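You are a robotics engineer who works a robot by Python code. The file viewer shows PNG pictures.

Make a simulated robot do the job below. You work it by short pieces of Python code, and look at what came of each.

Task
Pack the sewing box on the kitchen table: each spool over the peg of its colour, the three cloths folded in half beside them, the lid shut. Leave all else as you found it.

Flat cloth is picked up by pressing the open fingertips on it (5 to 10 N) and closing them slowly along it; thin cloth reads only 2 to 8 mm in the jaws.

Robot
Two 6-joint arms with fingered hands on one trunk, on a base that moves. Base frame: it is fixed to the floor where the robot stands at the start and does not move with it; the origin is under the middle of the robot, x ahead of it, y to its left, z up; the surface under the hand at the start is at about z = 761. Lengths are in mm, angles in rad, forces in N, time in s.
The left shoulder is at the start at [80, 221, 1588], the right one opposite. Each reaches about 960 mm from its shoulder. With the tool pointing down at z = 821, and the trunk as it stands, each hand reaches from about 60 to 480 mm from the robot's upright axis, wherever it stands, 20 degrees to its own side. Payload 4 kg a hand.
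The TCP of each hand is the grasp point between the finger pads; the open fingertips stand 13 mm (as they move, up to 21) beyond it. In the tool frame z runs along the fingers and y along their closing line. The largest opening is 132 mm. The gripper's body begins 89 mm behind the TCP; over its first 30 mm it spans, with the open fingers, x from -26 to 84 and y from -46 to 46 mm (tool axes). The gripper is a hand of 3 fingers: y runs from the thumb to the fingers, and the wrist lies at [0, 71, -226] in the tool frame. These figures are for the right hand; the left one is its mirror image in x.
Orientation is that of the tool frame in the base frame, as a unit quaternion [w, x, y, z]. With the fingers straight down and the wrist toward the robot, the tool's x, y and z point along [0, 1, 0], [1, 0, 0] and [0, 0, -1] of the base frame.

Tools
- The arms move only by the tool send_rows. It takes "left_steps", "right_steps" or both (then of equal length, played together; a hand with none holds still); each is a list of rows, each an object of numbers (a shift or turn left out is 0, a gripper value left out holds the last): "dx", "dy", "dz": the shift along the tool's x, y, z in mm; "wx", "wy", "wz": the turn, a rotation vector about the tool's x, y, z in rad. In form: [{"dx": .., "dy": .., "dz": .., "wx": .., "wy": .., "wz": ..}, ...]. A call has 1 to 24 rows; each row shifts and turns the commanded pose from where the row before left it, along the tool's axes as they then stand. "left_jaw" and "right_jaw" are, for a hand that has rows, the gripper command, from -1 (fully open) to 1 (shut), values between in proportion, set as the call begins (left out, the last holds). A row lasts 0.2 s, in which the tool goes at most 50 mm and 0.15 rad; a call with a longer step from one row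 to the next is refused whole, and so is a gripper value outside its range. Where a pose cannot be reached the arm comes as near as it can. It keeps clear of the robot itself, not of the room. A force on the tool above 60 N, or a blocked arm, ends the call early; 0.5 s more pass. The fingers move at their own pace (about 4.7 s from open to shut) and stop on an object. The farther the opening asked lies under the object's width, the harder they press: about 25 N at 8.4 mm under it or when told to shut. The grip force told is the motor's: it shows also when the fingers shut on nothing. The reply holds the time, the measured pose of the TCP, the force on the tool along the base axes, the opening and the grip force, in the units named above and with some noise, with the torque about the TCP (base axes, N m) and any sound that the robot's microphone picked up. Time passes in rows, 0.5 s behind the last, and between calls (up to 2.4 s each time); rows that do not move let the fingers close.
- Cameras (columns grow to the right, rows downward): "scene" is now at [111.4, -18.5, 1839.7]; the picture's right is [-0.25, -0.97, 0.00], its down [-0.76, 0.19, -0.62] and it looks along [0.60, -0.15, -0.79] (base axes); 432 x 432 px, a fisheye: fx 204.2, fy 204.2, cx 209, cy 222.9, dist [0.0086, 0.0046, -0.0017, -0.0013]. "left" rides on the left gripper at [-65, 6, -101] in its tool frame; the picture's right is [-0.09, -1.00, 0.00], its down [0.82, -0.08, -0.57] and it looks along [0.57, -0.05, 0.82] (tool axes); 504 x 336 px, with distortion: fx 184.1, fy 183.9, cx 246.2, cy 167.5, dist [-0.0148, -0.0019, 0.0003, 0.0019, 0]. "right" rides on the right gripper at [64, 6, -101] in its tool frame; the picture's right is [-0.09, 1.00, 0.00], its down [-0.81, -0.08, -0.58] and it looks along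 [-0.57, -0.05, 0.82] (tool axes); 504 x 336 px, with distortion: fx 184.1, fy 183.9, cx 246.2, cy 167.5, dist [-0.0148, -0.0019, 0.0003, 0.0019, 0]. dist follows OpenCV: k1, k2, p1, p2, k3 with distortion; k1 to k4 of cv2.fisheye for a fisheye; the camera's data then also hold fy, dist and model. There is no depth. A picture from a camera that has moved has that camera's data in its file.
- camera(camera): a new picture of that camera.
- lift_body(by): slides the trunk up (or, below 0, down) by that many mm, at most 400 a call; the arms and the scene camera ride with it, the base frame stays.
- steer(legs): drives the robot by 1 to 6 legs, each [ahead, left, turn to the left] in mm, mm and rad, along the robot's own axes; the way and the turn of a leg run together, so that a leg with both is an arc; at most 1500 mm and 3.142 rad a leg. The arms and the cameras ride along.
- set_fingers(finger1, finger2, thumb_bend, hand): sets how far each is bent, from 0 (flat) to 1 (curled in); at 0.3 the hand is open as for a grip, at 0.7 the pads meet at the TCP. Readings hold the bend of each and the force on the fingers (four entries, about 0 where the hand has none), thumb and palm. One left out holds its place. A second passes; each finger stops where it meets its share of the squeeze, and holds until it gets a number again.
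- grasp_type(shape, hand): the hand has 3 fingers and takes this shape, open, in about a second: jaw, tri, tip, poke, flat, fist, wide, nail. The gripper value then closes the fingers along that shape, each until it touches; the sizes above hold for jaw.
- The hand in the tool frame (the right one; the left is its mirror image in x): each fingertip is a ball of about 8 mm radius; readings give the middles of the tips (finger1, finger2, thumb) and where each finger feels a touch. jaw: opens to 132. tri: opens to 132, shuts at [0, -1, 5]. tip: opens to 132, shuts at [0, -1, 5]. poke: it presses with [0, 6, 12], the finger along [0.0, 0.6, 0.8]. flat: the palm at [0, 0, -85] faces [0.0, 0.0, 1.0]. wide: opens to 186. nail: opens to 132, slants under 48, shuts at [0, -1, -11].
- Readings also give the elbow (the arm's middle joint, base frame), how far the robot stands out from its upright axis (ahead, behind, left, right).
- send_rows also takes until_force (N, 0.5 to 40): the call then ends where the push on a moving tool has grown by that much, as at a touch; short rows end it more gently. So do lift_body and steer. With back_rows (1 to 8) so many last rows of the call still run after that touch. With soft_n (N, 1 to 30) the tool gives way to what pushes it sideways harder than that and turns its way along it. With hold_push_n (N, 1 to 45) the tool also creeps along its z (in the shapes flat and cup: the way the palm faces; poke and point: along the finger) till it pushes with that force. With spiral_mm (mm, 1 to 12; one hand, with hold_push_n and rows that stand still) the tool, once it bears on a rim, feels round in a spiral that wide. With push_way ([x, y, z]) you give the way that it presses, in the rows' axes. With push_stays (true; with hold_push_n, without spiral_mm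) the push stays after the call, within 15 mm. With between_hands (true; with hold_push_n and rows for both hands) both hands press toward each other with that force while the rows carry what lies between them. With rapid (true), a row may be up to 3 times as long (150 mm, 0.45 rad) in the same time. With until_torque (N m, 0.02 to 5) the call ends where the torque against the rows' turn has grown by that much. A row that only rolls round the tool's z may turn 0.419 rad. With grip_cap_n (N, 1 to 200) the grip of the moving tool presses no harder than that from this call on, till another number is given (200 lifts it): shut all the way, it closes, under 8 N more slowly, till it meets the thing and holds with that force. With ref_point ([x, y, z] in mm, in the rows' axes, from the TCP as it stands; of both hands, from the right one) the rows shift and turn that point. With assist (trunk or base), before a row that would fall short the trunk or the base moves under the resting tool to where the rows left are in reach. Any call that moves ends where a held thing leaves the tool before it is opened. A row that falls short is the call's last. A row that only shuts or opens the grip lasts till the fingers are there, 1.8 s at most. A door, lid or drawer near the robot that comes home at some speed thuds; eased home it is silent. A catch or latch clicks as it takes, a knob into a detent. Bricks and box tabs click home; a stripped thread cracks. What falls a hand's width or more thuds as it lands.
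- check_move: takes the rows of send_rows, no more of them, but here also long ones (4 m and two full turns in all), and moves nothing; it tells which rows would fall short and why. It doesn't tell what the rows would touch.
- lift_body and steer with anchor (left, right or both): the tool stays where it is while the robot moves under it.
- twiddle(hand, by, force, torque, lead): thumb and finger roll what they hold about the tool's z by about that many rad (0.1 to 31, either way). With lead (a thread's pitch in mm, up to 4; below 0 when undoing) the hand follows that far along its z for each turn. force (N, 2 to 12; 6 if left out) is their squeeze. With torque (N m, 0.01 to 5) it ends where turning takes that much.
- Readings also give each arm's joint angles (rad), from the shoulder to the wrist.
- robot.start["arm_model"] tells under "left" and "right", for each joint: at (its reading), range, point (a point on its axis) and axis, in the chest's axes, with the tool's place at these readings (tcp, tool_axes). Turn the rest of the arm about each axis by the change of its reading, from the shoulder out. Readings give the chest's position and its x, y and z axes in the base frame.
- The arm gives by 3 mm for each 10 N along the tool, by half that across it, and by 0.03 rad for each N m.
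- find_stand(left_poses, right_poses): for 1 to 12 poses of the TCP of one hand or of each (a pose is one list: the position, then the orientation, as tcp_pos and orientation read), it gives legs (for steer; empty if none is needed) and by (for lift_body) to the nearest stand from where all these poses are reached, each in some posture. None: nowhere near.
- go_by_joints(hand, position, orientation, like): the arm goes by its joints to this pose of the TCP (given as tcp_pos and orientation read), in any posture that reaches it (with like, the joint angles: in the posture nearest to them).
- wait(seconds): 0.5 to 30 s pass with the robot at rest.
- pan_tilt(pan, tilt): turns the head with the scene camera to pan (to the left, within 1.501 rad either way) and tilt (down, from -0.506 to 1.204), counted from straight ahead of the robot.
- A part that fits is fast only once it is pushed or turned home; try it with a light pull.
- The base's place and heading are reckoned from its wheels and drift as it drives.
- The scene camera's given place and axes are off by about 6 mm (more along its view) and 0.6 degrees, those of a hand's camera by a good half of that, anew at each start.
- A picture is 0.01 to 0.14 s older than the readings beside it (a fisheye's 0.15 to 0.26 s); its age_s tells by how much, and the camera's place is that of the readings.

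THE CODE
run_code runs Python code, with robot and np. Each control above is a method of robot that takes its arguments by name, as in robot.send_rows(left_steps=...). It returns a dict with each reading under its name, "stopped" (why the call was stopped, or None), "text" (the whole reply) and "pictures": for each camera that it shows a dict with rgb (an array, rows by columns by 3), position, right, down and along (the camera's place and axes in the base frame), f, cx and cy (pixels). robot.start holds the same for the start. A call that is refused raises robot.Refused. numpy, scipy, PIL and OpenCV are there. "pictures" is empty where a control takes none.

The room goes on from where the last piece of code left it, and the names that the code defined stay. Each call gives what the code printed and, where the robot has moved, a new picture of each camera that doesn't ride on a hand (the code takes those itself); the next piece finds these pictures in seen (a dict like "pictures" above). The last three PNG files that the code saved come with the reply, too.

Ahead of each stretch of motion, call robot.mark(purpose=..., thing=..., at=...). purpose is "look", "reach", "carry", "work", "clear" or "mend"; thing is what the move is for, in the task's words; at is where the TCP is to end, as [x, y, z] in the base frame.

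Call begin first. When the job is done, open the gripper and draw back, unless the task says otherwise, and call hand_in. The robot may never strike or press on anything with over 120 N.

Request:
begin()

```text
The code runs in /workdir/runs/start0.
t: 0.0
left_tcp_pos: [419.5, 329.4, 881.1]
left_orientation: [-0.001, 0.707, 0.707, 0.001]
left_force: [0.0, 0.0, 0.0]
left_torque: [0.0, 0.0, 0.0]
left_width: 131.8
left_finger_force: 0.1
left_shape: jaw
left_bend: [0.3, 0.3, 0.3]
left_finger forces: [0.0, 0.1, 0.0, 0.0, 0.0, 0.0]
left_fingertips: [[-12.3, 74.1, 4.5], [12.3, 74.2, 5.2], [0.5, -75.9, 4.6]]
left_joint angles: [0.258, 0.159, 0.0, 1.182, -0.183, -2.012, -0.279]
left_elbow: [174.0, 246.0, 1223.0]
right_tcp_pos: [521.2, -106.9, 922.9]
right_orientation: [0.001, 0.708, 0.706, 0.001]
right_force: [0.0, 0.0, 0.0]
right_torque: [0.0, 0.0, 0.0]
right_width: 131.8
right_finger_force: 0.0
right_shape: jaw
right_bend: [0.3, 0.3, 0.3]
right_finger forces: [0.1, 0.1, 0.0, 0.0, 0.0, 0.0]
right_fingertips: [[12.0, 74.1, 5.3], [-12.2, 73.7, 5.6], [-0.5, -75.2, 3.5]]
right_joint angles: [-0.22, 0.449, 0.0, 0.888, 0.157, -2.014, 0.239]
right_elbow: [272.0, -178.0, 1266.0]
trunk travel left (down, up): [-840.0, 0.0]
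robot x, y, heading: [1.4, 0.5, 0.002]
stands out: [650.0, 290.0, 380.0, 310.0]
chest position: [4.0, 0.8, 1587.4]
chest axes: [[1.0, 0.0, -0.0025], [0.0, 1.0, -0.0005], [0.0025, 0.0005, 1.0]]
head pan, tilt: [-0.25, 0.901]
at 0 s; pictures: scene
```

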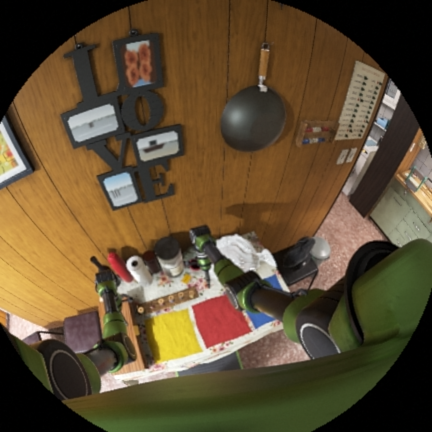

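```python
from PIL import Image
import cv2, json
print(robot.start.keys())
s=robot.start['pictures']['scene']
print({k:v for k,v in s.items() if k!='rgb'})
def save(img,name,scale=1,crop=None):
    a=img
    if crop is not None:
        x0,y0,x1,y1=crop; a=a[y0:y1,x0:x1]
    a=cv2.resize(a,None,fx=scale,fy=scale,interpolation=cv2.INTER_CUBIC)
    Image.fromarray(a).save(name)
save(s['rgb'],'s.png',5,(70,200,330,400))
L=robot.camera(camera='left')['pictures']['left']
R=robot.camera(camera='right')['pictures']['right']
save(L['rgb'],'l.png',2.5);save(R['rgb'],'r.png',2.5)
print({k:v for k,v in L.items() if k!='rgb'})
print({k:v for k,v in R.items() if k!='rgb'})
print(robot.start['arm_model'])
```

```text
dict_keys(['stopped', 'text', 't', 'left_tcp_pos', 'left_orientation', 'left_force', 'left_torque', 'left_width', 'left_finger_force', 'left_shape', 'left_bend', 'left_finger forces', 'left_fingertips', 'left_joint angles', 'left_elbow', 'right_tcp_pos', 'right_orientation', 'right_force', 'right_torque', 'right_width', 'right_finger_force', 'right_shape', 'right_bend', 'right_finger forces', 'right_fingertips', 'right_joint angles', 'right_elbow', 'trunk travel left (down, up)', 'robot x, y, heading', 'stands out', 'chest position', 'chest axes', 'head pan, tilt', 'pictures', 'arm_model'])
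{'position': array([ 111.4,  -18.5, 1839.7]), 'right': array([-0.2462, -0.9692,  0.0011]), 'down': array([-0.7612,  0.1926, -0.6193]), 'along': array([ 0.6   , -0.1533, -0.7852]), 'f': 204.2, 'cx': 209.0, 'cy': 222.9, 'fy': 204.2, 'dist': array([ 0.0086,  0.0046, -0.0017, -0.0013]), 'model': 'fisheye', 'age_s': 0.233}
{'position': array([425.9, 264.4, 982.2]), 'right': array([-9.958e-01, -9.170e-02, -4.000e-04]), 'down': array([-0.0752,  0.8144,  0.5753]), 'along': array([-0.0525,  0.5729, -0.818 ]), 'f': 184.1, 'cx': 246.2, 'cy': 167.5, 'fy': 183.9, 'dist': array([-0.0148, -0.0019,  0.0003,  0.0019,  0.    ]), 'model': 'radial', 'age_s': 0.045}
{'position': array([ 527.4,  -42.9, 1024.9]), 'right': array([ 0.9954, -0.0954,  0.0023]), 'down': array([-0.0793, -0.8139,  0.5755]), 'along': array([-0.0531, -0.5731, -0.8177]), 'f': 184.1, 'cx': 246.2, 'cy': 167.5, 'fy': 183.9, 'dist': array([-0.0148, -0.0019,  0.0003,  0.0019,  0.    ]), 'model': 'radial', 'age_s': 0.023}
{'left': {'at': [0.25848, 0.15952, 0.0, 1.18089, -0.18361, -2.01219, -0.2789], 'range': [[-1.8675, 1.8675], [-1.15192, 2.16421], [0.0, 0.0], [0.03491, 2.56563], [-2.86234, 2.86234], [-2.00713, 2.00713], [-3.00197, 3.00197]], 'point': [[75.7, 219.9, 104.1], [76.0, 220.0, 0.4], [93.5, 224.6, -110.6], [170.7, 245.0, -363.5], [265.4, 270.0, -425.2], [484.5, 328.0, -477.7], [439.8, 328.1, -531.6]], 'axis': [[-0.0025, -0.0005, 1.0], [0.2557, -0.9668, 0.0001], [0.0, 0.0, 0.0], [0.2557, -0.9668, 0.0001], [-0.9418, -0.249, 0.2259], [0.2115, -0.9611, -0.1777], [0.6387, -0.0017, 0.7694]], 'slides': [False, False, False, False, False, False, False], 'tcp': [415.0, 328.4, -703.7], 'tool_axes': [[0.0002, 1.0, 0.002], [1.0, -0.0003, 0.0053], [0.0053, 0.002, -1.0]]}, 'right': {'at': [-0.21904, 0.4489, 0.0, 0.88907, 0.15621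, -2.01446, 0.23841], 'range': [[-1.8675, 1.8675], [-1.15192, 2.16421], [0.0, 0.0], [0.03491, 2.56563], [-2.86234, 2.86234], [-2.00713, 2.00713], [-3.00197, 3.00197]], 'point': [[75.7, -221.7, 103.8], [76.0, -221.7, 0.2], [123.9, -211.0, -101.0], [269.0, -178.7, -320.6], [364.5, -157.4, -382.6], [585.5, -108.2, -435.7], [540.9, -108.1, -489.6]], 'axis': [[0.0025, 0.0005, -1.0], [0.2173, -0.9761, 0.0], [0.0, 0.0, 0.0], [0.2173, -0.9761, 0.0], [0.9503, 0.2116, -0.2283], [0.18, -0.9719, -0.1514], [-0.6373, 0.002, -0.7706]], 'slides': [False, False, False, False, False, False, False], 'tcp': [516.5, -107.9, -661.8], 'tool_axes': [[0.0021, 1.0, 0.001], [1.0, -0.0021, 0.0072], [0.0072, 0.0009, -1.0]]}}
at 0 s; pictures: s.png, l.png, r.png
```

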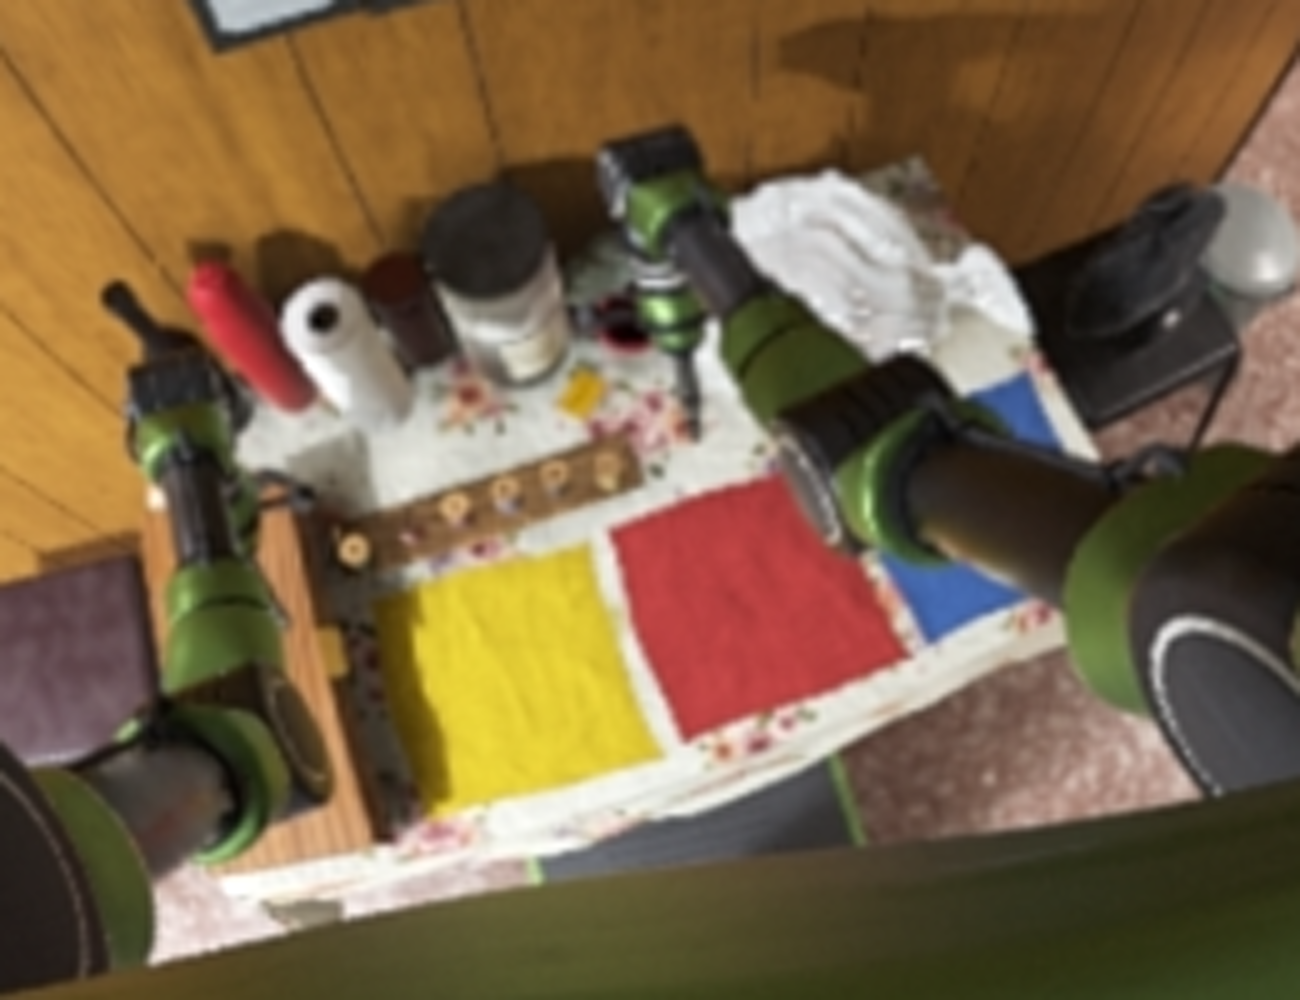

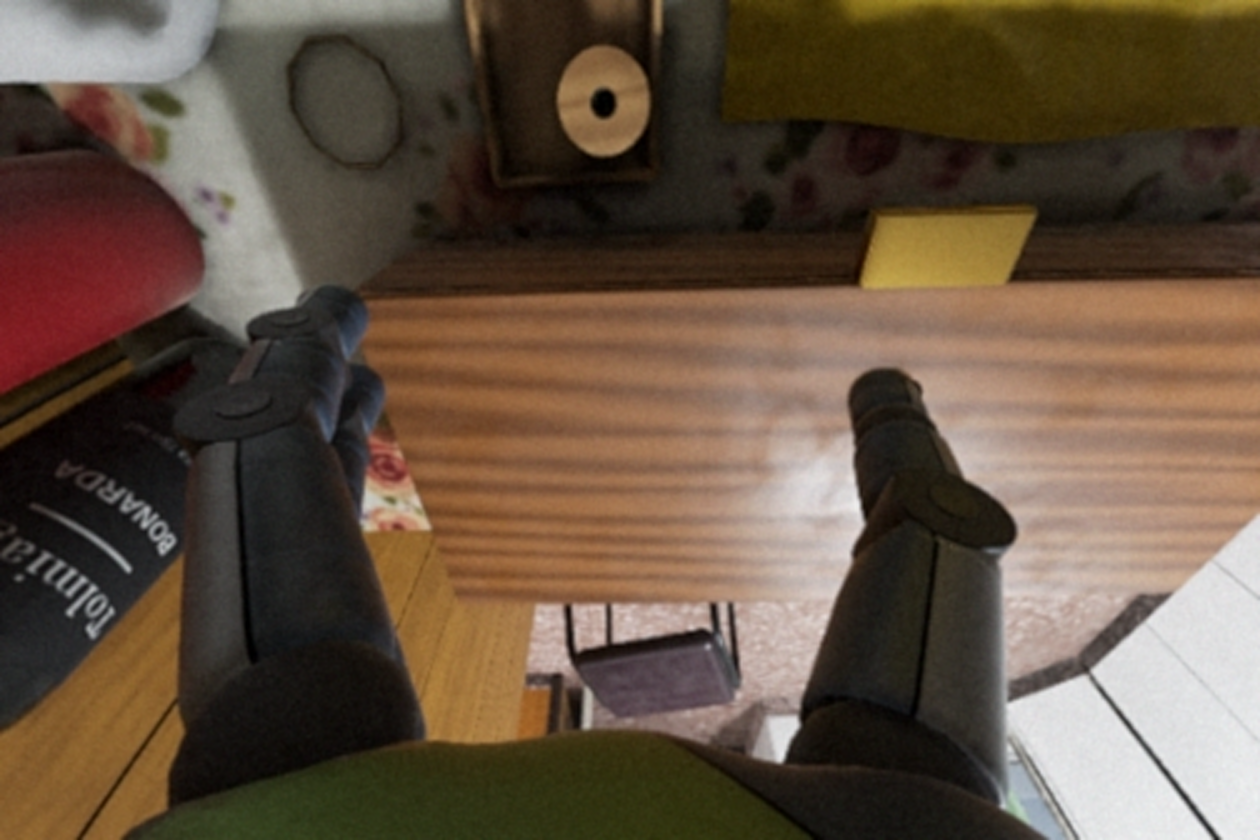

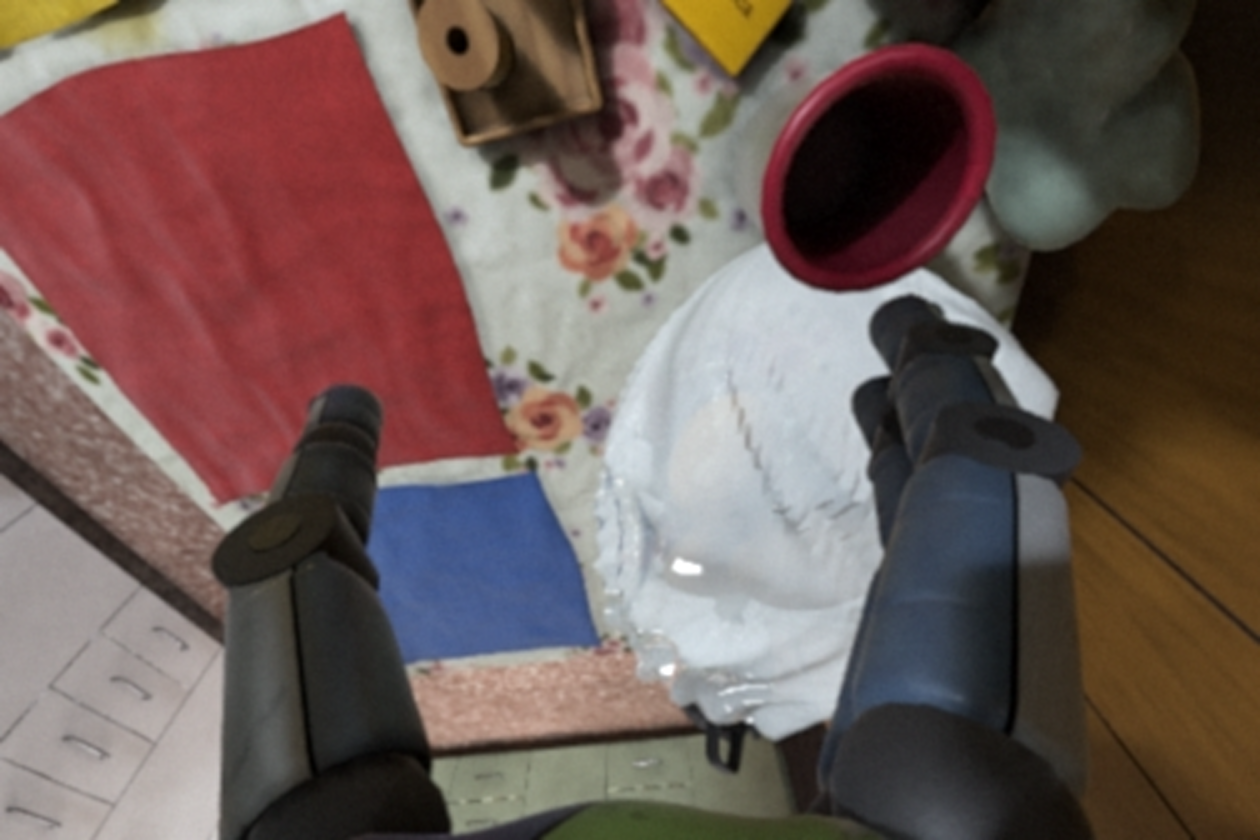

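```python
from scipy.spatial.transform import Rotation as Rot
def project(c,P):
    P=np.atleast_2d(np.asarray(P,float)); d=P-c['position']
    X=d@c['right'];Y=d@c['down'];Z=d@c['along']
    k=c['dist']
    if c['model']=='fisheye':
        r=np.hypot(X,Y); th=np.arctan2(r,Z)
        td=th*(1+k[0]*th**2+k[1]*th**4+k[2]*th**6+k[3]*th**8)
        s=td/np.maximum(r,1e-9)
        return np.stack([c['cx']+c['f']*X*s,c['cy']+c['fy']*Y*s],-1)
    Zs=np.where(Z>1e-3,Z,np.nan)
    x=X/Zs;y=Y/Zs;r2=x*x+y*y
    rad=1+k[0]*r2+k[1]*r2**2+k[4]*r2**3
    xd=x*rad+2*k[2]*x*y+k[3]*(r2+2*x*x); yd=y*rad+k[2]*(r2+2*y*y)+2*k[3]*x*y
    out=np.stack([c['cx']+c['f']*xd,c['cy']+c['fy']*yd],-1)
    out[~(r2<5)]=-1e4
    return out
def ray(c,u,v):
    k=c['dist']; xd=(u-c['cx'])/c['f']; yd=(v-c['cy'])/c['fy']
    if c['model']=='fisheye':
        td=np.hypot(xd,yd); th=td
        for _ in range(20): th=td/(1+k[0]*th**2+k[1]*th**4+k[2]*th**6+k[3]*th**8)
        d=np.array([np.sin(th)*xd/max(td,1e-9),np.sin(th)*yd/max(td,1e-9),np.cos(th)])
    else:
        x,y=xd,yd
        for _ in range(30):
            r2=x*x+y*y; rad=1+k[0]*r2+k[1]*r2**2+k[4]*r2**3
            x,y=(xd-2*k[2]*x*y-k[3]*(r2+2*x*x))/rad,(yd-k[2]*(r2+2*y*y)-2*k[3]*x*y)/rad
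        d=np.array([x,y,1.])
    w=d[0]*c['right']+d[1]*c['down']+d[2]*c['along']
    return w/np.linalg.norm(w)
def onz(c,u,v,z):
    w=ray(c,u,v); return c['position']+w*(z-c['position'][2])/w[2]
def tri(obs):
    A=np.zeros((3,3));b=np.zeros(3)
    for c,u,v in obs:
        w=ray(c,u,v);M=np.eye(3)-np.outer(w,w);A+=M;b+=M@c['position']
    P=np.linalg.solve(A,b)
    return P,[np.round(project(c,P)[0]-[u,v],1) for c,u,v in obs]
def ortho(c,z,xr,yr,res=1.0,name=None,grid=50,gain=1.0,gamma=1.0):
    # picture: up=+x, left=+y
    xs=np.arange(xr[1],xr[0],-res); ys=np.arange(yr[1],yr[0],-res)
    X,Y=np.meshgrid(xs,ys,indexing='ij')
    uv=project(c,np.stack([X.ravel(),Y.ravel(),np.full(X.size,z)],-1)).reshape(X.shape+(2,)).astype(np.float32)
    uv=np.nan_to_num(uv,nan=-1e4)
    im=cv2.remap(c['rgb'],uv[...,0],uv[...,1],cv2.INTER_CUBIC)
    im=(np.clip((im/255.*gain),0,1)**gamma*255).astype(np.uint8)
    im=np.ascontiguousarray(im)
    if grid:
        ov=im.copy()
        for x in np.arange(np.ceil(xr[0]/grid)*grid,xr[1],grid):
            r=int(round((xr[1]-x)/res)); cv2.line(ov,(0,r),(im.shape[1],r),(0,255,255),1)
        for y in np.arange(np.ceil(yr[0]/grid)*grid,yr[1],grid):
            q=int(round((yr[1]-y)/res)); cv2.line(ov,(q,0),(q,im.shape[0]),(0,255,255),1)
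        im=cv2.addWeighted(im,0.7,ov,0.3,0)
        for x in np.arange(np.ceil(xr[0]/grid)*grid,xr[1],grid):
            r=int(round((xr[1]-x)/res)); cv2.putText(im,str(int(x)),(2,r-2),0,0.45,(0,255,255),1)
        for y in np.arange(np.ceil(yr[0]/grid)*grid,yr[1],grid):
            q=int(round((yr[1]-y)/res)); cv2.putText(im,str(int(y)),(q+2,12),0,0.45,(0,255,255),1)
    if name: Image.fromarray(im).save(name)
    return im
def snap(cam,n=4):
    ps=[robot.camera(camera=cam)['pictures'][cam] for _ in range(n)]
    c=dict(ps[-1]); c['rgb']=np.clip(np.mean([p['rgb'].astype(float) for p in ps],0)+.5,0,255).astype(np.uint8)
    c['position']=np.mean([p['position'] for p in ps],0)
    return c
S0=snap('scene',8);L0=snap('left');R0=snap('right')
ortho(S0,761,(50,800),(-600,600),0.9,'a.png')
ortho(L0,761,(100,700),(100,600),0.6,'b.png',gamma=0.7)
ortho(R0,761,(50,750),(-600,100),0.7,'c.png',gamma=0.8)
print(robot.camera(camera='scene')['text'])
```

```text
taken
at 0 s; pictures: a.png, b.png, c.png
```

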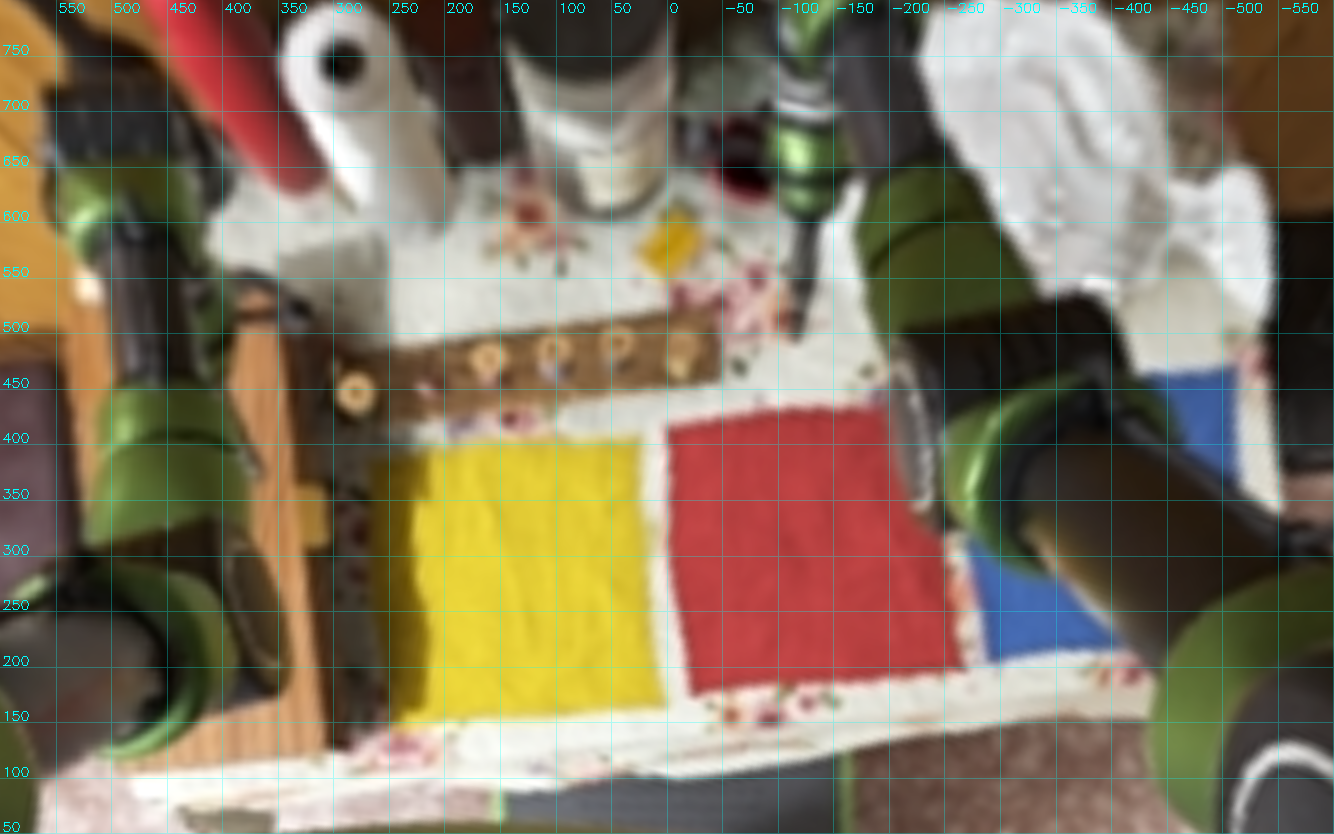

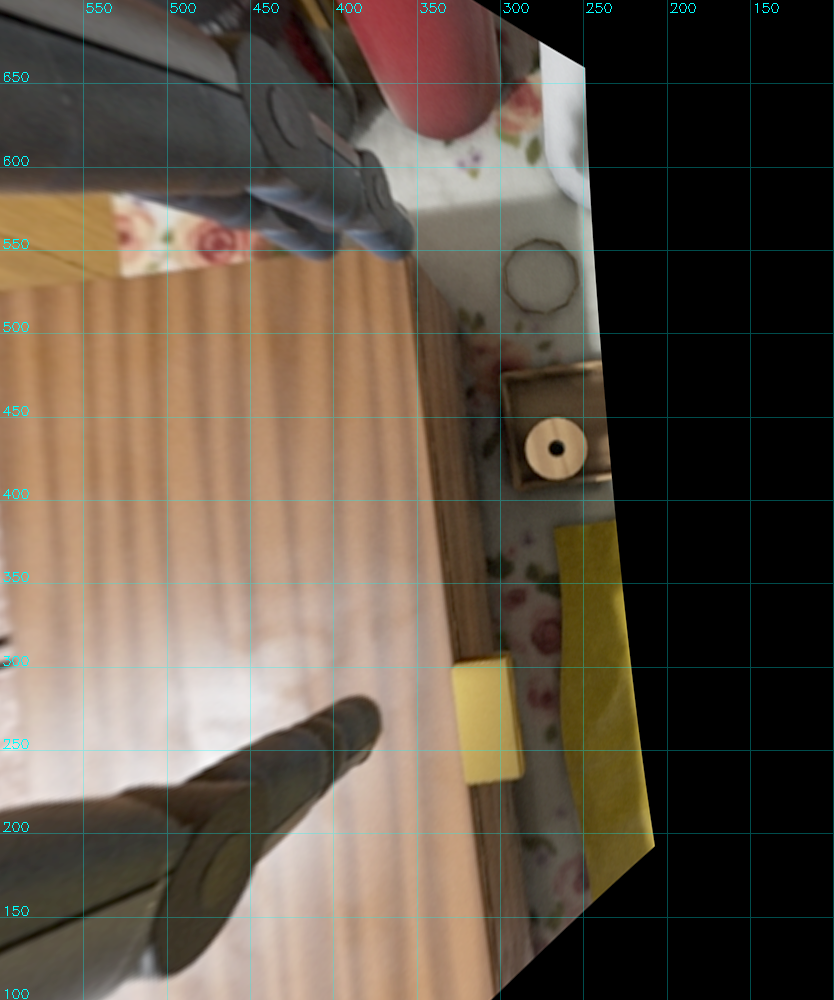

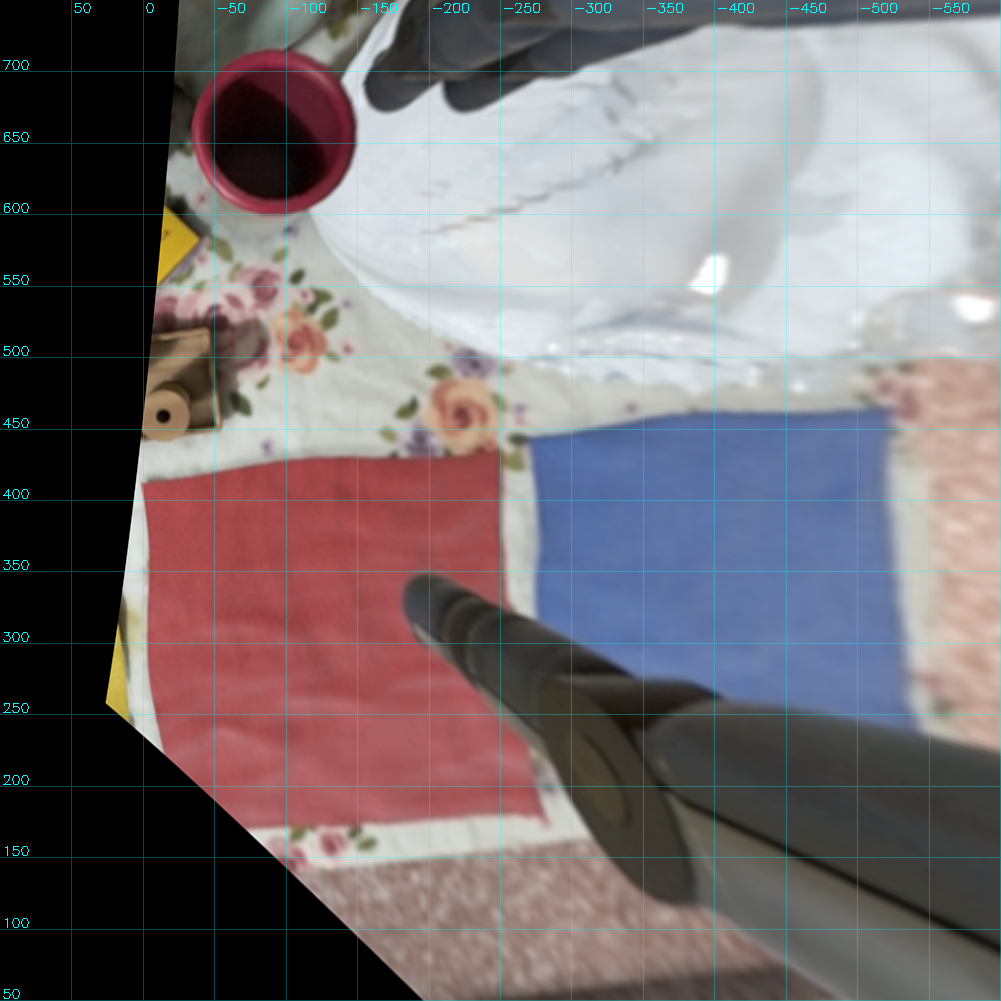

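```python
def zoom(c,crop,scale,name,gamma=1.0,step=10):
    x0,y0,x1,y1=crop
    a=c['rgb'][y0:y1,x0:x1]
    a=cv2.resize(a,None,fx=scale,fy=scale,interpolation=cv2.INTER_CUBIC)
    a=np.ascontiguousarray(((a/255.)**gamma*255).astype(np.uint8))
    for u in range(int(np.ceil(x0/step))*step,x1,step):
        q=int((u-x0+.5)*scale); cv2.line(a,(q,0),(q,8),(0,255,255),1); cv2.putText(a,str(u),(q-10,20),0,0.4,(0,255,255),1)
    for v in range(int(np.ceil(y0/step))*step,y1,step):
        q=int((v-y0+.5)*scale); cv2.line(a,(0,q),(8,q),(0,255,255),1); cv2.putText(a,str(v),(10,q+4),0,0.4,(0,255,255),1)
    if name: Image.fromarray(a).save(name)
    return a
zoom(L0,(320,60,450,140),9,'a.png',0.7)
zoom(S0,(90,270,210,385),10,'b.png',0.7)
zoom(L0,(120,0,300,140),7,'c.png',0.6)
```

```text
at 0 s; pictures: a.png, b.png, c.png
```

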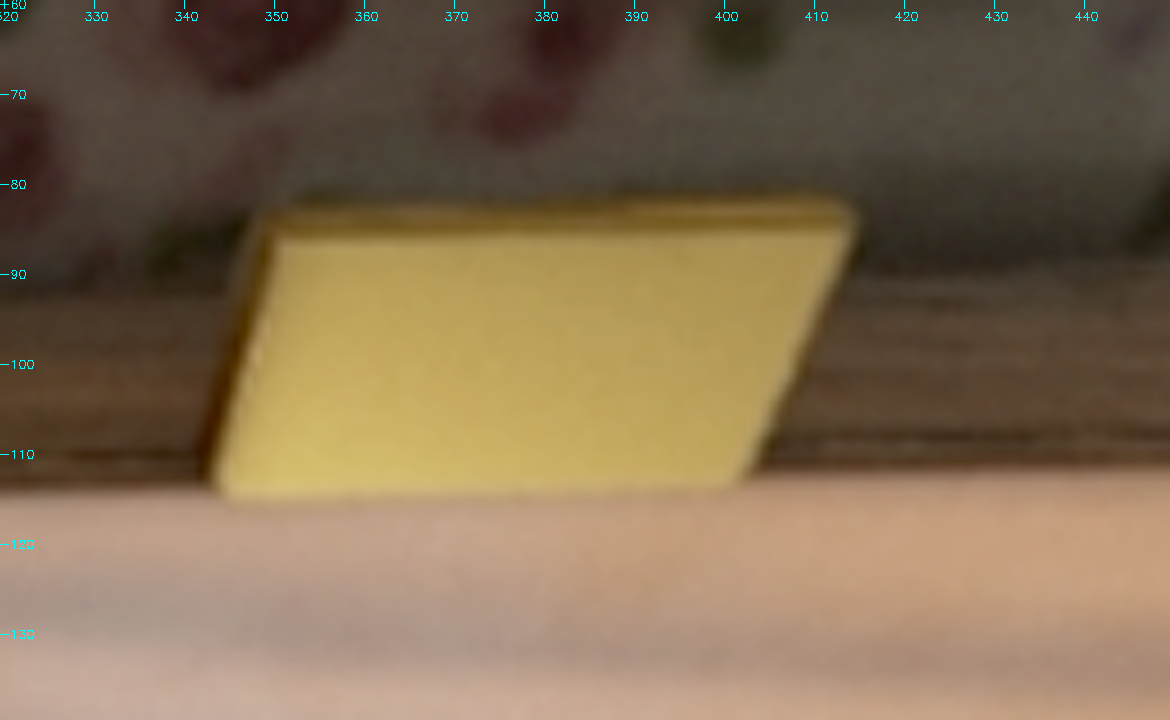

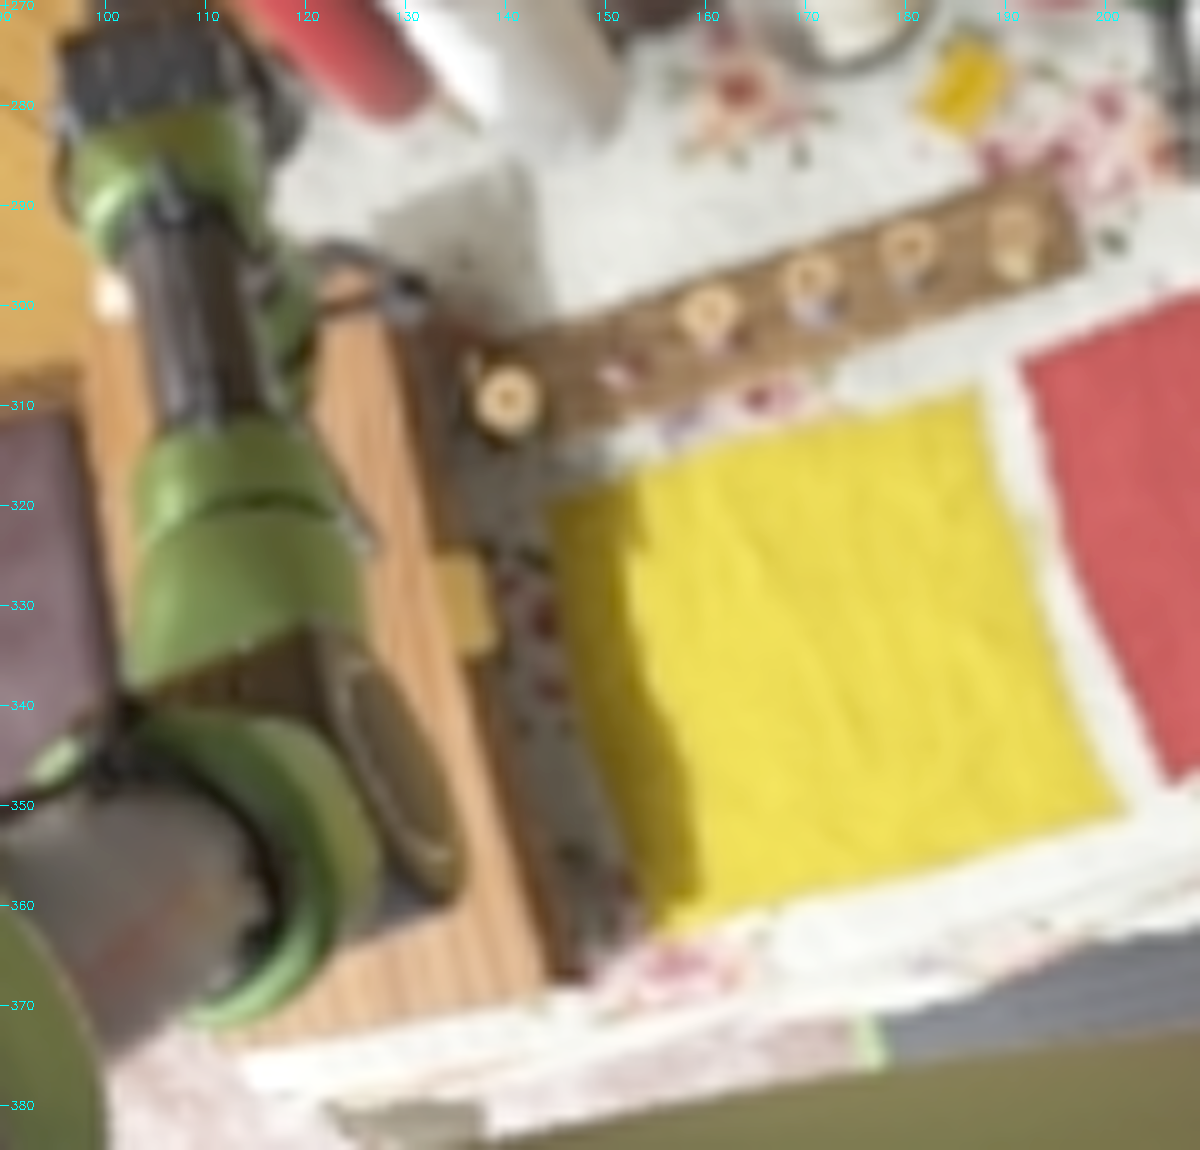

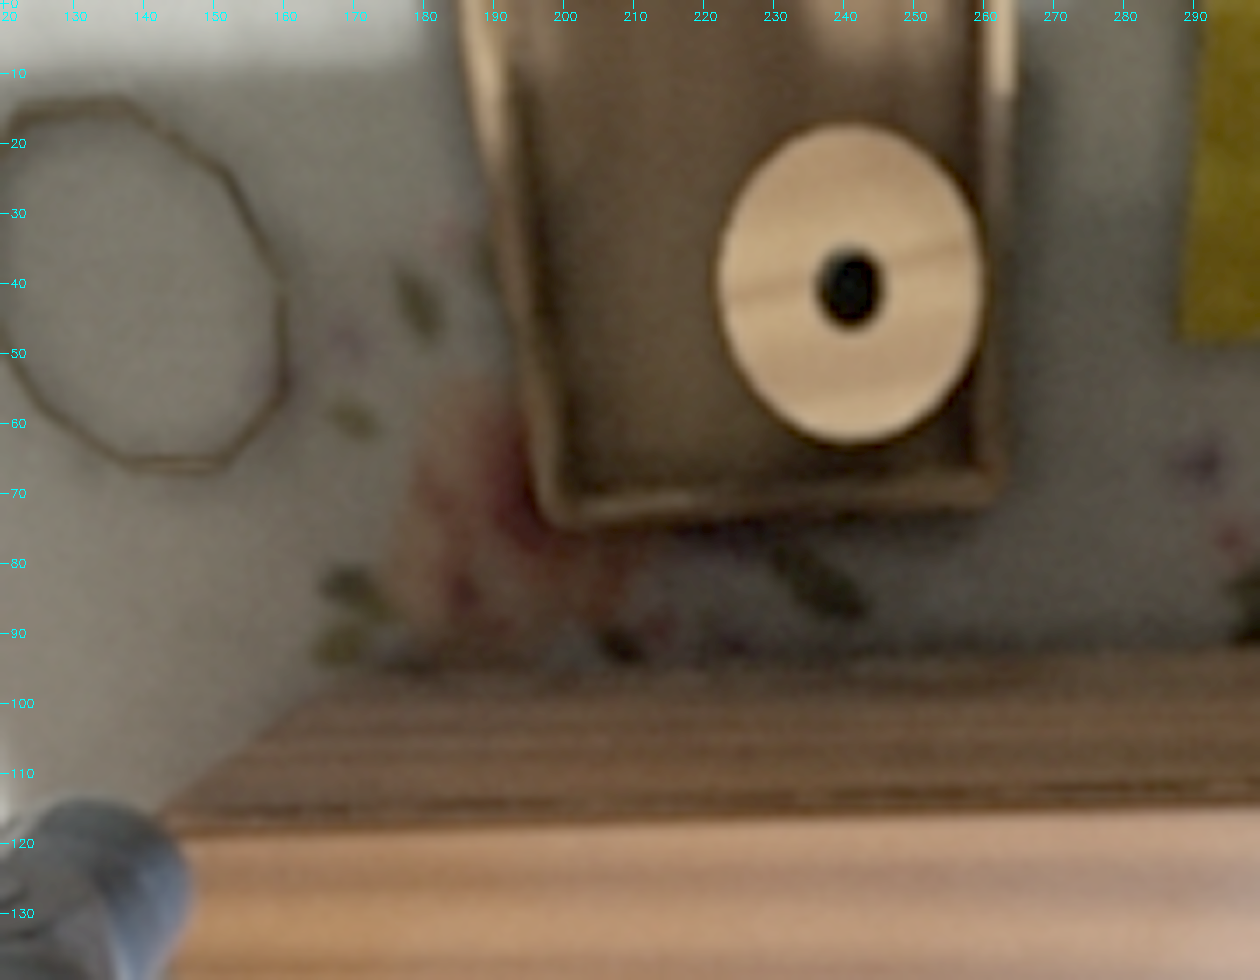

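```python
np.set_printoptions(suppress=True,precision=2,linewidth=160)
print('tab far outer',tri([(L0,350.5,86),(S0,137,325)]))
print('tab near outer',tri([(L0,414.5,84.8),(S0,139.2,334.5)]))
print('tab far inner',tri([(L0,343.5,114.8),(S0,132.6,325.3)]))
print('tab near inner',tri([(L0,402,113.5),(S0,135.2,335.3)]))
print('spool',tri([(L0,241,40.5),(S0,140.1,309.6)]))
print('yellow corner',tri([(L0,287.3,48.5),(S0,144,320)]))
for z in (830,835,840):
    print(z)
    for n,uv in dict(t1=(350.5,86),t2=(414.5,84.8),t3=(343.5,114.8),t4=(402,113.5),e1=(147,118.8),e2=(500,110),c_far=(182,239.5),c_far2=(470,237.5)).items():
        print(' ',n,onz(L0,*uv,z))
    for n,uv in dict(near_front=(144,368),near_back=(108.5,375),back=(97,309),back2=(100.7,338)).items():
        print(' S',n,onz(S0,*uv,z))
print(onz(L0,167,96,761),onz(L0,300,92.3,761),onz(L0,440,88.5,761))
```

```text
tab far outer (array([345.12, 286.72, 834.38]), [array([-0.1,  1. ]), array([ 0.1, -0. ])])
tab near outer (array([295.45, 281.77, 832.78]), [array([-0.4,  1.9]), array([ 0.3, -0.1])])
tab far inner (array([345.15, 307.51, 840.42]), [array([-0.3,  1.7]), array([ 0.3, -0. ])])
tab near inner (array([293.68, 303.17, 833.9 ]), [array([-0.3,  1.1]), array([ 0.2, -0. ])])
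spool (array([429.56, 265.9 , 815.45]), [array([0.4, 0.6]), array([ 0.1, -0.1])])
yellow corner (array([384.06, 267.83, 759.96]), [array([-0.2, -0.7]), array([-0.1,  0.1])])
830
  t1 [342.97 286.68 830.  ]
  t2 [293.57 280.74 830.  ]
  t3 [339.5  309.26 830.  ]
  t4 [290.48 303.3  830.  ]
  e1 [505.67 327.9  830.  ]
  e2 [206.91 291.33 830.  ]
  c_far [494.75 502.59 830.  ]
  c_far2 [ 87.44 463.36 830.  ]
 S near_front [126.21 287.58 830.  ]
 S near_back [103.7  477.68 830.  ]
 S back [460.3  511.45 830.  ]
 S back2 [298.58 498.06 830.  ]
835
  t1 [345.69 285.95 835.  ]
  t2 [297.91 280.2  835.  ]
  t3 [342.34 307.79 835.  ]
  t4 [294.93 302.02 835.  ]
  e1 [503.05 325.81 835.  ]
  e2 [214.1  290.44 835.  ]
  c_far [492.49 494.76 835.  ]
  c_far2 [ 98.56 456.82 835.  ]
 S near_front [126.14 286.06 835.  ]
 S near_back [103.74 475.22 835.  ]
 S back [458.58 508.82 835.  ]
 S back2 [297.65 495.5  835.  ]
840
  t1 [348.41 285.22 840.  ]
  t2 [302.26 279.66 840.  ]
  t3 [345.18 306.31 840.  ]
  t4 [299.38 300.74 840.  ]
  e1 [500.43 323.73 840.  ]
  e2 [221.3  289.56 840.  ]
  c_far [490.23 486.94 840.  ]
  c_far2 [109.68 450.29 840.  ]
 S near_front [126.07 284.55 840.  ]
 S near_back [103.77 472.77 840.  ]
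 S back [456.85 506.2  840.  ]
 S back2 [296.72 492.95 840.  ]
[512.65 326.68 761.  ] [360.21 308.88 761.  ] [201.54 288.69 761.  ]
at 0 s; pictures: none, as the robot has not moved
```

```python
from scipy.optimize import least_squares
AM=robot.start['arm_model']
state=dict(robot.start)
def upd(r):
    global state
    state.update({k:v for k,v in r.items() if k!='pictures'}); return r
def q2R(q): return Rot.from_quat([q[1],q[2],q[3],q[0]]).as_matrix()
def R2q(R):
    q=Rot.from_matrix(R).as_quat(); return [float(q[3]),float(q[0]),float(q[1]),float(q[2])]
def pose(h): return np.array(state[h+'_tcp_pos'],float),q2R(state[h+'_orientation'])
def chest(): return np.array(state['chest position'],float),np.array(state['chest axes'],float).T
def fk(h,q,ch=None,pts=False):
    m=AM[h]; Rr=np.eye(3); t=np.zeros(3); P=[]
    for i in range(7):
        p=np.array(m['point'][i]); P.append(Rr@p+t)
        if i==2: continue
        a=np.array(m['axis'][i]); a=a/np.linalg.norm(a)
        Ri=Rot.from_rotvec(a*(q[i]-m['at'][i])).as_matrix()
        t=Rr@(p-Ri@p)+t; Rr=Rr@Ri
    cp,cR=ch or chest()
    T=np.array(m['tool_axes']).T
    u,_,vt=np.linalg.svd(T);T=u@vt
    pos=cp+cR@(Rr@np.array(m['tcp'])+t); R=cR@Rr@T
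    if pts: return pos,R,[cp+cR@p for p in P]
    return pos,R
for h in('left','right'):
    print(fk(h,state[h+'_joint angles'],pts=True),pose(h))
IDX=[0,1,3,4,5,6]
def ik(h,p,R,q0,ch=None):
    rg=np.array(AM[h]['range'])[IDX]
    def f(x):
        q=np.zeros(7);q[IDX]=x
        pp,RR=fk(h,q,ch)
        return np.r_[(pp-p),200*Rot.from_matrix(RR@R.T).as_rotvec()]
    x0=np.clip(np.array(q0)[IDX],rg[:,0]+1e-4,rg[:,1]-1e-4)
    s=least_squares(f,x0,bounds=(rg[:,0],rg[:,1]),xtol=1e-6,ftol=1e-6,max_nfev=60)
    q=np.zeros(7);q[IDX]=s.x
    return q,np.linalg.norm(s.fun),np.min(np.minimum(s.x-rg[:,0],rg[:,1]-s.x))
R_DOWN=np.array([[0,1,0],[1,0,0],[0,0,-1.]]).T
def Rz(d): return Rot.from_euler('z',d,degrees=True).as_matrix()
def Rax(a,d): a=np.array(a,float); return Rot.from_rotvec(a/np.linalg.norm(a)*np.radians(d)).as_matrix()
# box frame
ang=6.98; bu=Rz(ang)@[1,0,0]; bv=Rz(ang)@[0,1,0]; ez=np.array([0,0,1.])
tabmid=np.array([321.,283.3,832]); hinge=tabmid+bv*(22+180)-ez*5
def lidpt(th,r=192,n=0):  # r from hinge toward the tab, n along the lid's outer normal
    t=np.radians(th); return hinge+r*(-bv*np.cos(t)+ez*np.sin(t))+n*(bv*np.sin(t)+ez*np.cos(t))
def lidR(tilt,yaw=90):
    # tilt: 0 pointing along +bv, 90 down; fingers on the outer side
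    return Rax(bu,90-tilt)@Rz(ang+yaw)@R_DOWN
for yaw in (90,70):
  q=state['left_joint angles']
  for th,tilt in [(0,30),(20,40),(40,52),(60,65),(80,78),(100,90),(110,95),(110,110)]:
    q,e,mg=ik('left',lidpt(th),lidR(tilt,yaw),q)
    print(yaw,th,tilt,lidpt(th),q,round(e,1),round(mg,2),fk('left',q,pts=True)[2][5])
```

```text
(array([417.38, 328.55, 882.58]), array([[ 0.,  1.,  0.],
       [ 1., -0.,  0.],
       [ 0.,  0., -1.]]), [array([  79.96,  220.75, 1691.2 ]), array([  80. ,  220.8, 1587.5]), array([  97.17,  225.32, 1476.44]), array([ 173.62,  245.52, 1223.3 ]), array([ 268.21,  270.46, 1161.41]), array([ 487.24,  328.33, 1108.47]), array([ 442.45,  328.4 , 1054.64])]) (array([419.5, 329.4, 881.1]), array([[ 0.,  1.,  0.],
       [ 1.,  0.,  0.],
       [ 0.,  0., -1.]]))
(array([ 518.51, -106.92,  924.11]), array([[ 0.,  1.,  0.],
       [ 1., -0.,  0.],
       [ 0.,  0., -1.]]), [array([  79.96, -220.85, 1691.12]), array([  80.  , -220.9 , 1587.52]), array([ 127.65, -210.2 , 1486.2 ]), array([ 272.19, -177.87, 1266.24]), array([ 367.45, -156.52, 1203.89]), array([ 588.22, -107.15, 1150.  ]), array([ 543.45, -107.07, 1096.24])]) (array([ 521.2, -106.9,  922.9]), array([[ 0.,  1.,  0.],
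       [ 1., -0., -0.],
       [ 0.,  0., -1.]]))
90 0 30 [319.78 293.23 827.  ] [-0.32 -0.1   0.    1.13 -0.34 -1.2   2.16] 0.0 0.81 [ 339.17  134.42 1001.06]
90 20 40 [318.38 304.72 892.67] [-0.17 -0.27  0.    1.58 -0.17 -1.36  1.9 ] 0.0 0.64 [ 333.78  178.32 1091.87]
90 40 52 [314.33 337.81 950.42] [ 0.14 -0.35  0.    1.89  0.03 -1.53  1.55] 0.0 0.47 [ 324.35  255.28 1171.74]
90 60 65 [308.12 388.51 993.28] [ 0.53 -0.3   0.    2.01  0.25 -1.81  1.21] 0.0 0.2 [ 311.83  357.5  1227.63]
90 80 78 [ 300.5   450.71 1016.08] [ 0.84 -0.17  0.    1.95  0.4  -2.01  0.99] 16.3 0.0 [ 291.04  456.87 1244.76]
90 100 90 [ 292.4   516.9  1016.08] [ 1.03 -0.03  0.    1.75  0.48 -2.01  0.87] 53.1 0.0 [ 271.28  537.75 1224.26]
90 110 95 [ 288.47  548.98 1007.42] [ 1.1   0.08  0.    1.58  0.5  -2.01  0.82] 63.0 0.0 [ 267.5   585.61 1206.47]
90 110 110 [ 288.47  548.98 1007.42] [ 1.15  0.2   0.    1.33  0.67 -2.01  0.88] 94.4 0.0 [ 264.84  630.82 1173.16]
70 0 30 [319.78 293.23 827.  ] [-0.29 -0.03  0.    1.04 -0.25 -1.38  1.85] 0.0 0.63 [363.44 135.25 997.39]
70 20 40 [318.38 304.72 892.67] [-0.15 -0.21  0.    1.52 -0.13 -1.58  1.61] 0.0 0.42 [ 358.13  178.55 1088.62]
70 40 52 [314.33 337.81 950.42] [ 0.13 -0.29  0.    1.83  0.   -1.76  1.29] 0.0 0.24 [ 348.77  254.9  1169.13]
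70 60 65 [308.12 388.51 993.28] [ 0.49 -0.24  0.    1.96  0.14 -2.    0.95] 0.0 0.01 [ 336.31  356.62 1225.84]
70 80 78 [ 300.5   450.71 1016.08] [ 0.77 -0.2   0.    1.95  0.22 -2.01  0.69] 41.6 0.0 [ 297.93  433.73 1233.29]
70 100 90 [ 292.4   516.9  1016.08] [ 0.98 -0.07  0.    1.76  0.28 -2.01  0.5 ] 75.6 0.0 [ 278.45  516.8  1215.04]
70 110 95 [ 288.47  548.98 1007.42] [ 1.05  0.04  0.    1.59  0.29 -2.01  0.42] 84.6 0.0 [ 276.01  566.42 1197.55]
70 110 110 [ 288.47  548.98 1007.42] [ 1.11  0.17  0.    1.32  0.44 -2.01  0.42] 118.5 0.0 [ 274.55  615.29 1161.49]
at 0 s; pictures: none, as the robot has not moved
```

```python
def ikm(h,p,R,ch=None,seeds=None):
    best=None
    s=1 if h=='left' else -1
    for q0 in seeds or [[0.2*s,0.1,0,1.3,0,-1.5,0],[0.2*s,0.1,0,1.3,0,-1.2,2.0],[0.2*s,0.1,0,1.3,0,-1.2,-2.0]]:
        q,e,mg=ik(h,p,R,q0,ch)
        if best is None or (e<1 and (best[1]>=1 or mg>best[2])) or (best[1]>=1 and e<best[1]): best=(q,e,mg)
    return best
for yaw in (60,90,110,130,-90,-60):
    print('yaw',yaw)
    for th in (0,45,80,105):
        row=[]
        for tilt in (20,35,50,65,80,95,110):
            q,e,mg=ikm('left',lidpt(th),lidR(tilt,yaw))
            row.append('%3d:%s'%(tilt,'%.2f'%mg if e<1 else ' -- '))
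        print('  th',th,' '.join(row))
```

```text
yaw 60
  th 0  20:0.58  35:0.53  50:0.51  65:0.46  80:0.34  95:0.20 110:0.07
  th 45  20:0.15  35:0.15  50:0.12  65:0.03  80: --   95: --  110: -- 
  th 80  20:0.19  35:0.12  50:0.00  65: --   80: --   95: --  110: -- 
  th 105  20:0.36  35:0.23  50:0.06  65: --   80: --   95: --  110: -- 
yaw 90
  th 0  20:0.66  35:0.82  50:0.84  65:0.77  80:0.60  95:0.40 110:0.22
  th 45  20:0.46  35:0.48  50:0.45  65:0.33  80:0.15  95: --  110: -- 
  th 80  20:0.53  35:0.44  50:0.28  65:0.07  80: --   95: --  110: -- 
  th 105  20:0.68  35:0.50  50:0.27  65:0.04  80: --   95: --  110: -- 
yaw 110
  th 0  20:0.27  35:0.54  50:0.87  65:0.83  80:0.82  95:0.58 110:0.36
  th 45  20:0.64  35:0.71  50:0.62  65:0.57  80:0.37  95:0.16 110:0.00
  th 80  20:0.69  35:0.56  50:0.50  65:0.28  80:0.07  95: --  110: -- 
  th 105  20:0.74  35:0.63  50:0.47  65:0.22  80:0.00  95: --  110: -- 
yaw 130
  th 0  20: --   35:0.04  50:0.39  65:0.79  80:0.80  95:0.80 110:0.55
  th 45  20:0.31  35:0.52  50:0.61  65:0.55  80:0.58  95:0.38 110:0.20
  th 80  20:0.69  35:0.55  50:0.48  65:0.48  80:0.29  95:0.10 110: -- 
  th 105  20:0.74  35:0.62  50:0.58  65:0.43  80:0.20  95:0.03 110: -- 
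yaw -90
  th 0  20: --   35: --   50:0.17  65:0.32  80:0.52  95:0.71 110:0.83
  th 45  20: --   35: --   50:0.12  65:0.28  80:0.43  95:0.52 110:0.52
  th 80  20:0.16  35:0.32  50:0.47  65:0.58  80:0.55  95:0.55 110:0.44
  th 105  20:0.44  35:0.64  50:0.78  65:0.69  80:0.65  95:0.66 110:0.49
yaw -60
  th 0  20: --   35: --   50:0.07  65:0.15  80:0.29  95:0.42 110:0.50
  th 45  20: --   35: --   50: --   65:0.01  80:0.11  95:0.18 110:0.18
  th 80  20: --   35:0.05  50:0.16  65:0.24  80:0.27  95:0.23 110:0.14
  th 105  20:0.19  35:0.33  50:0.44  65:0.48  80:0.44  95:0.35 110:0.24
at 0 s; pictures: none, as the robot has not moved
```

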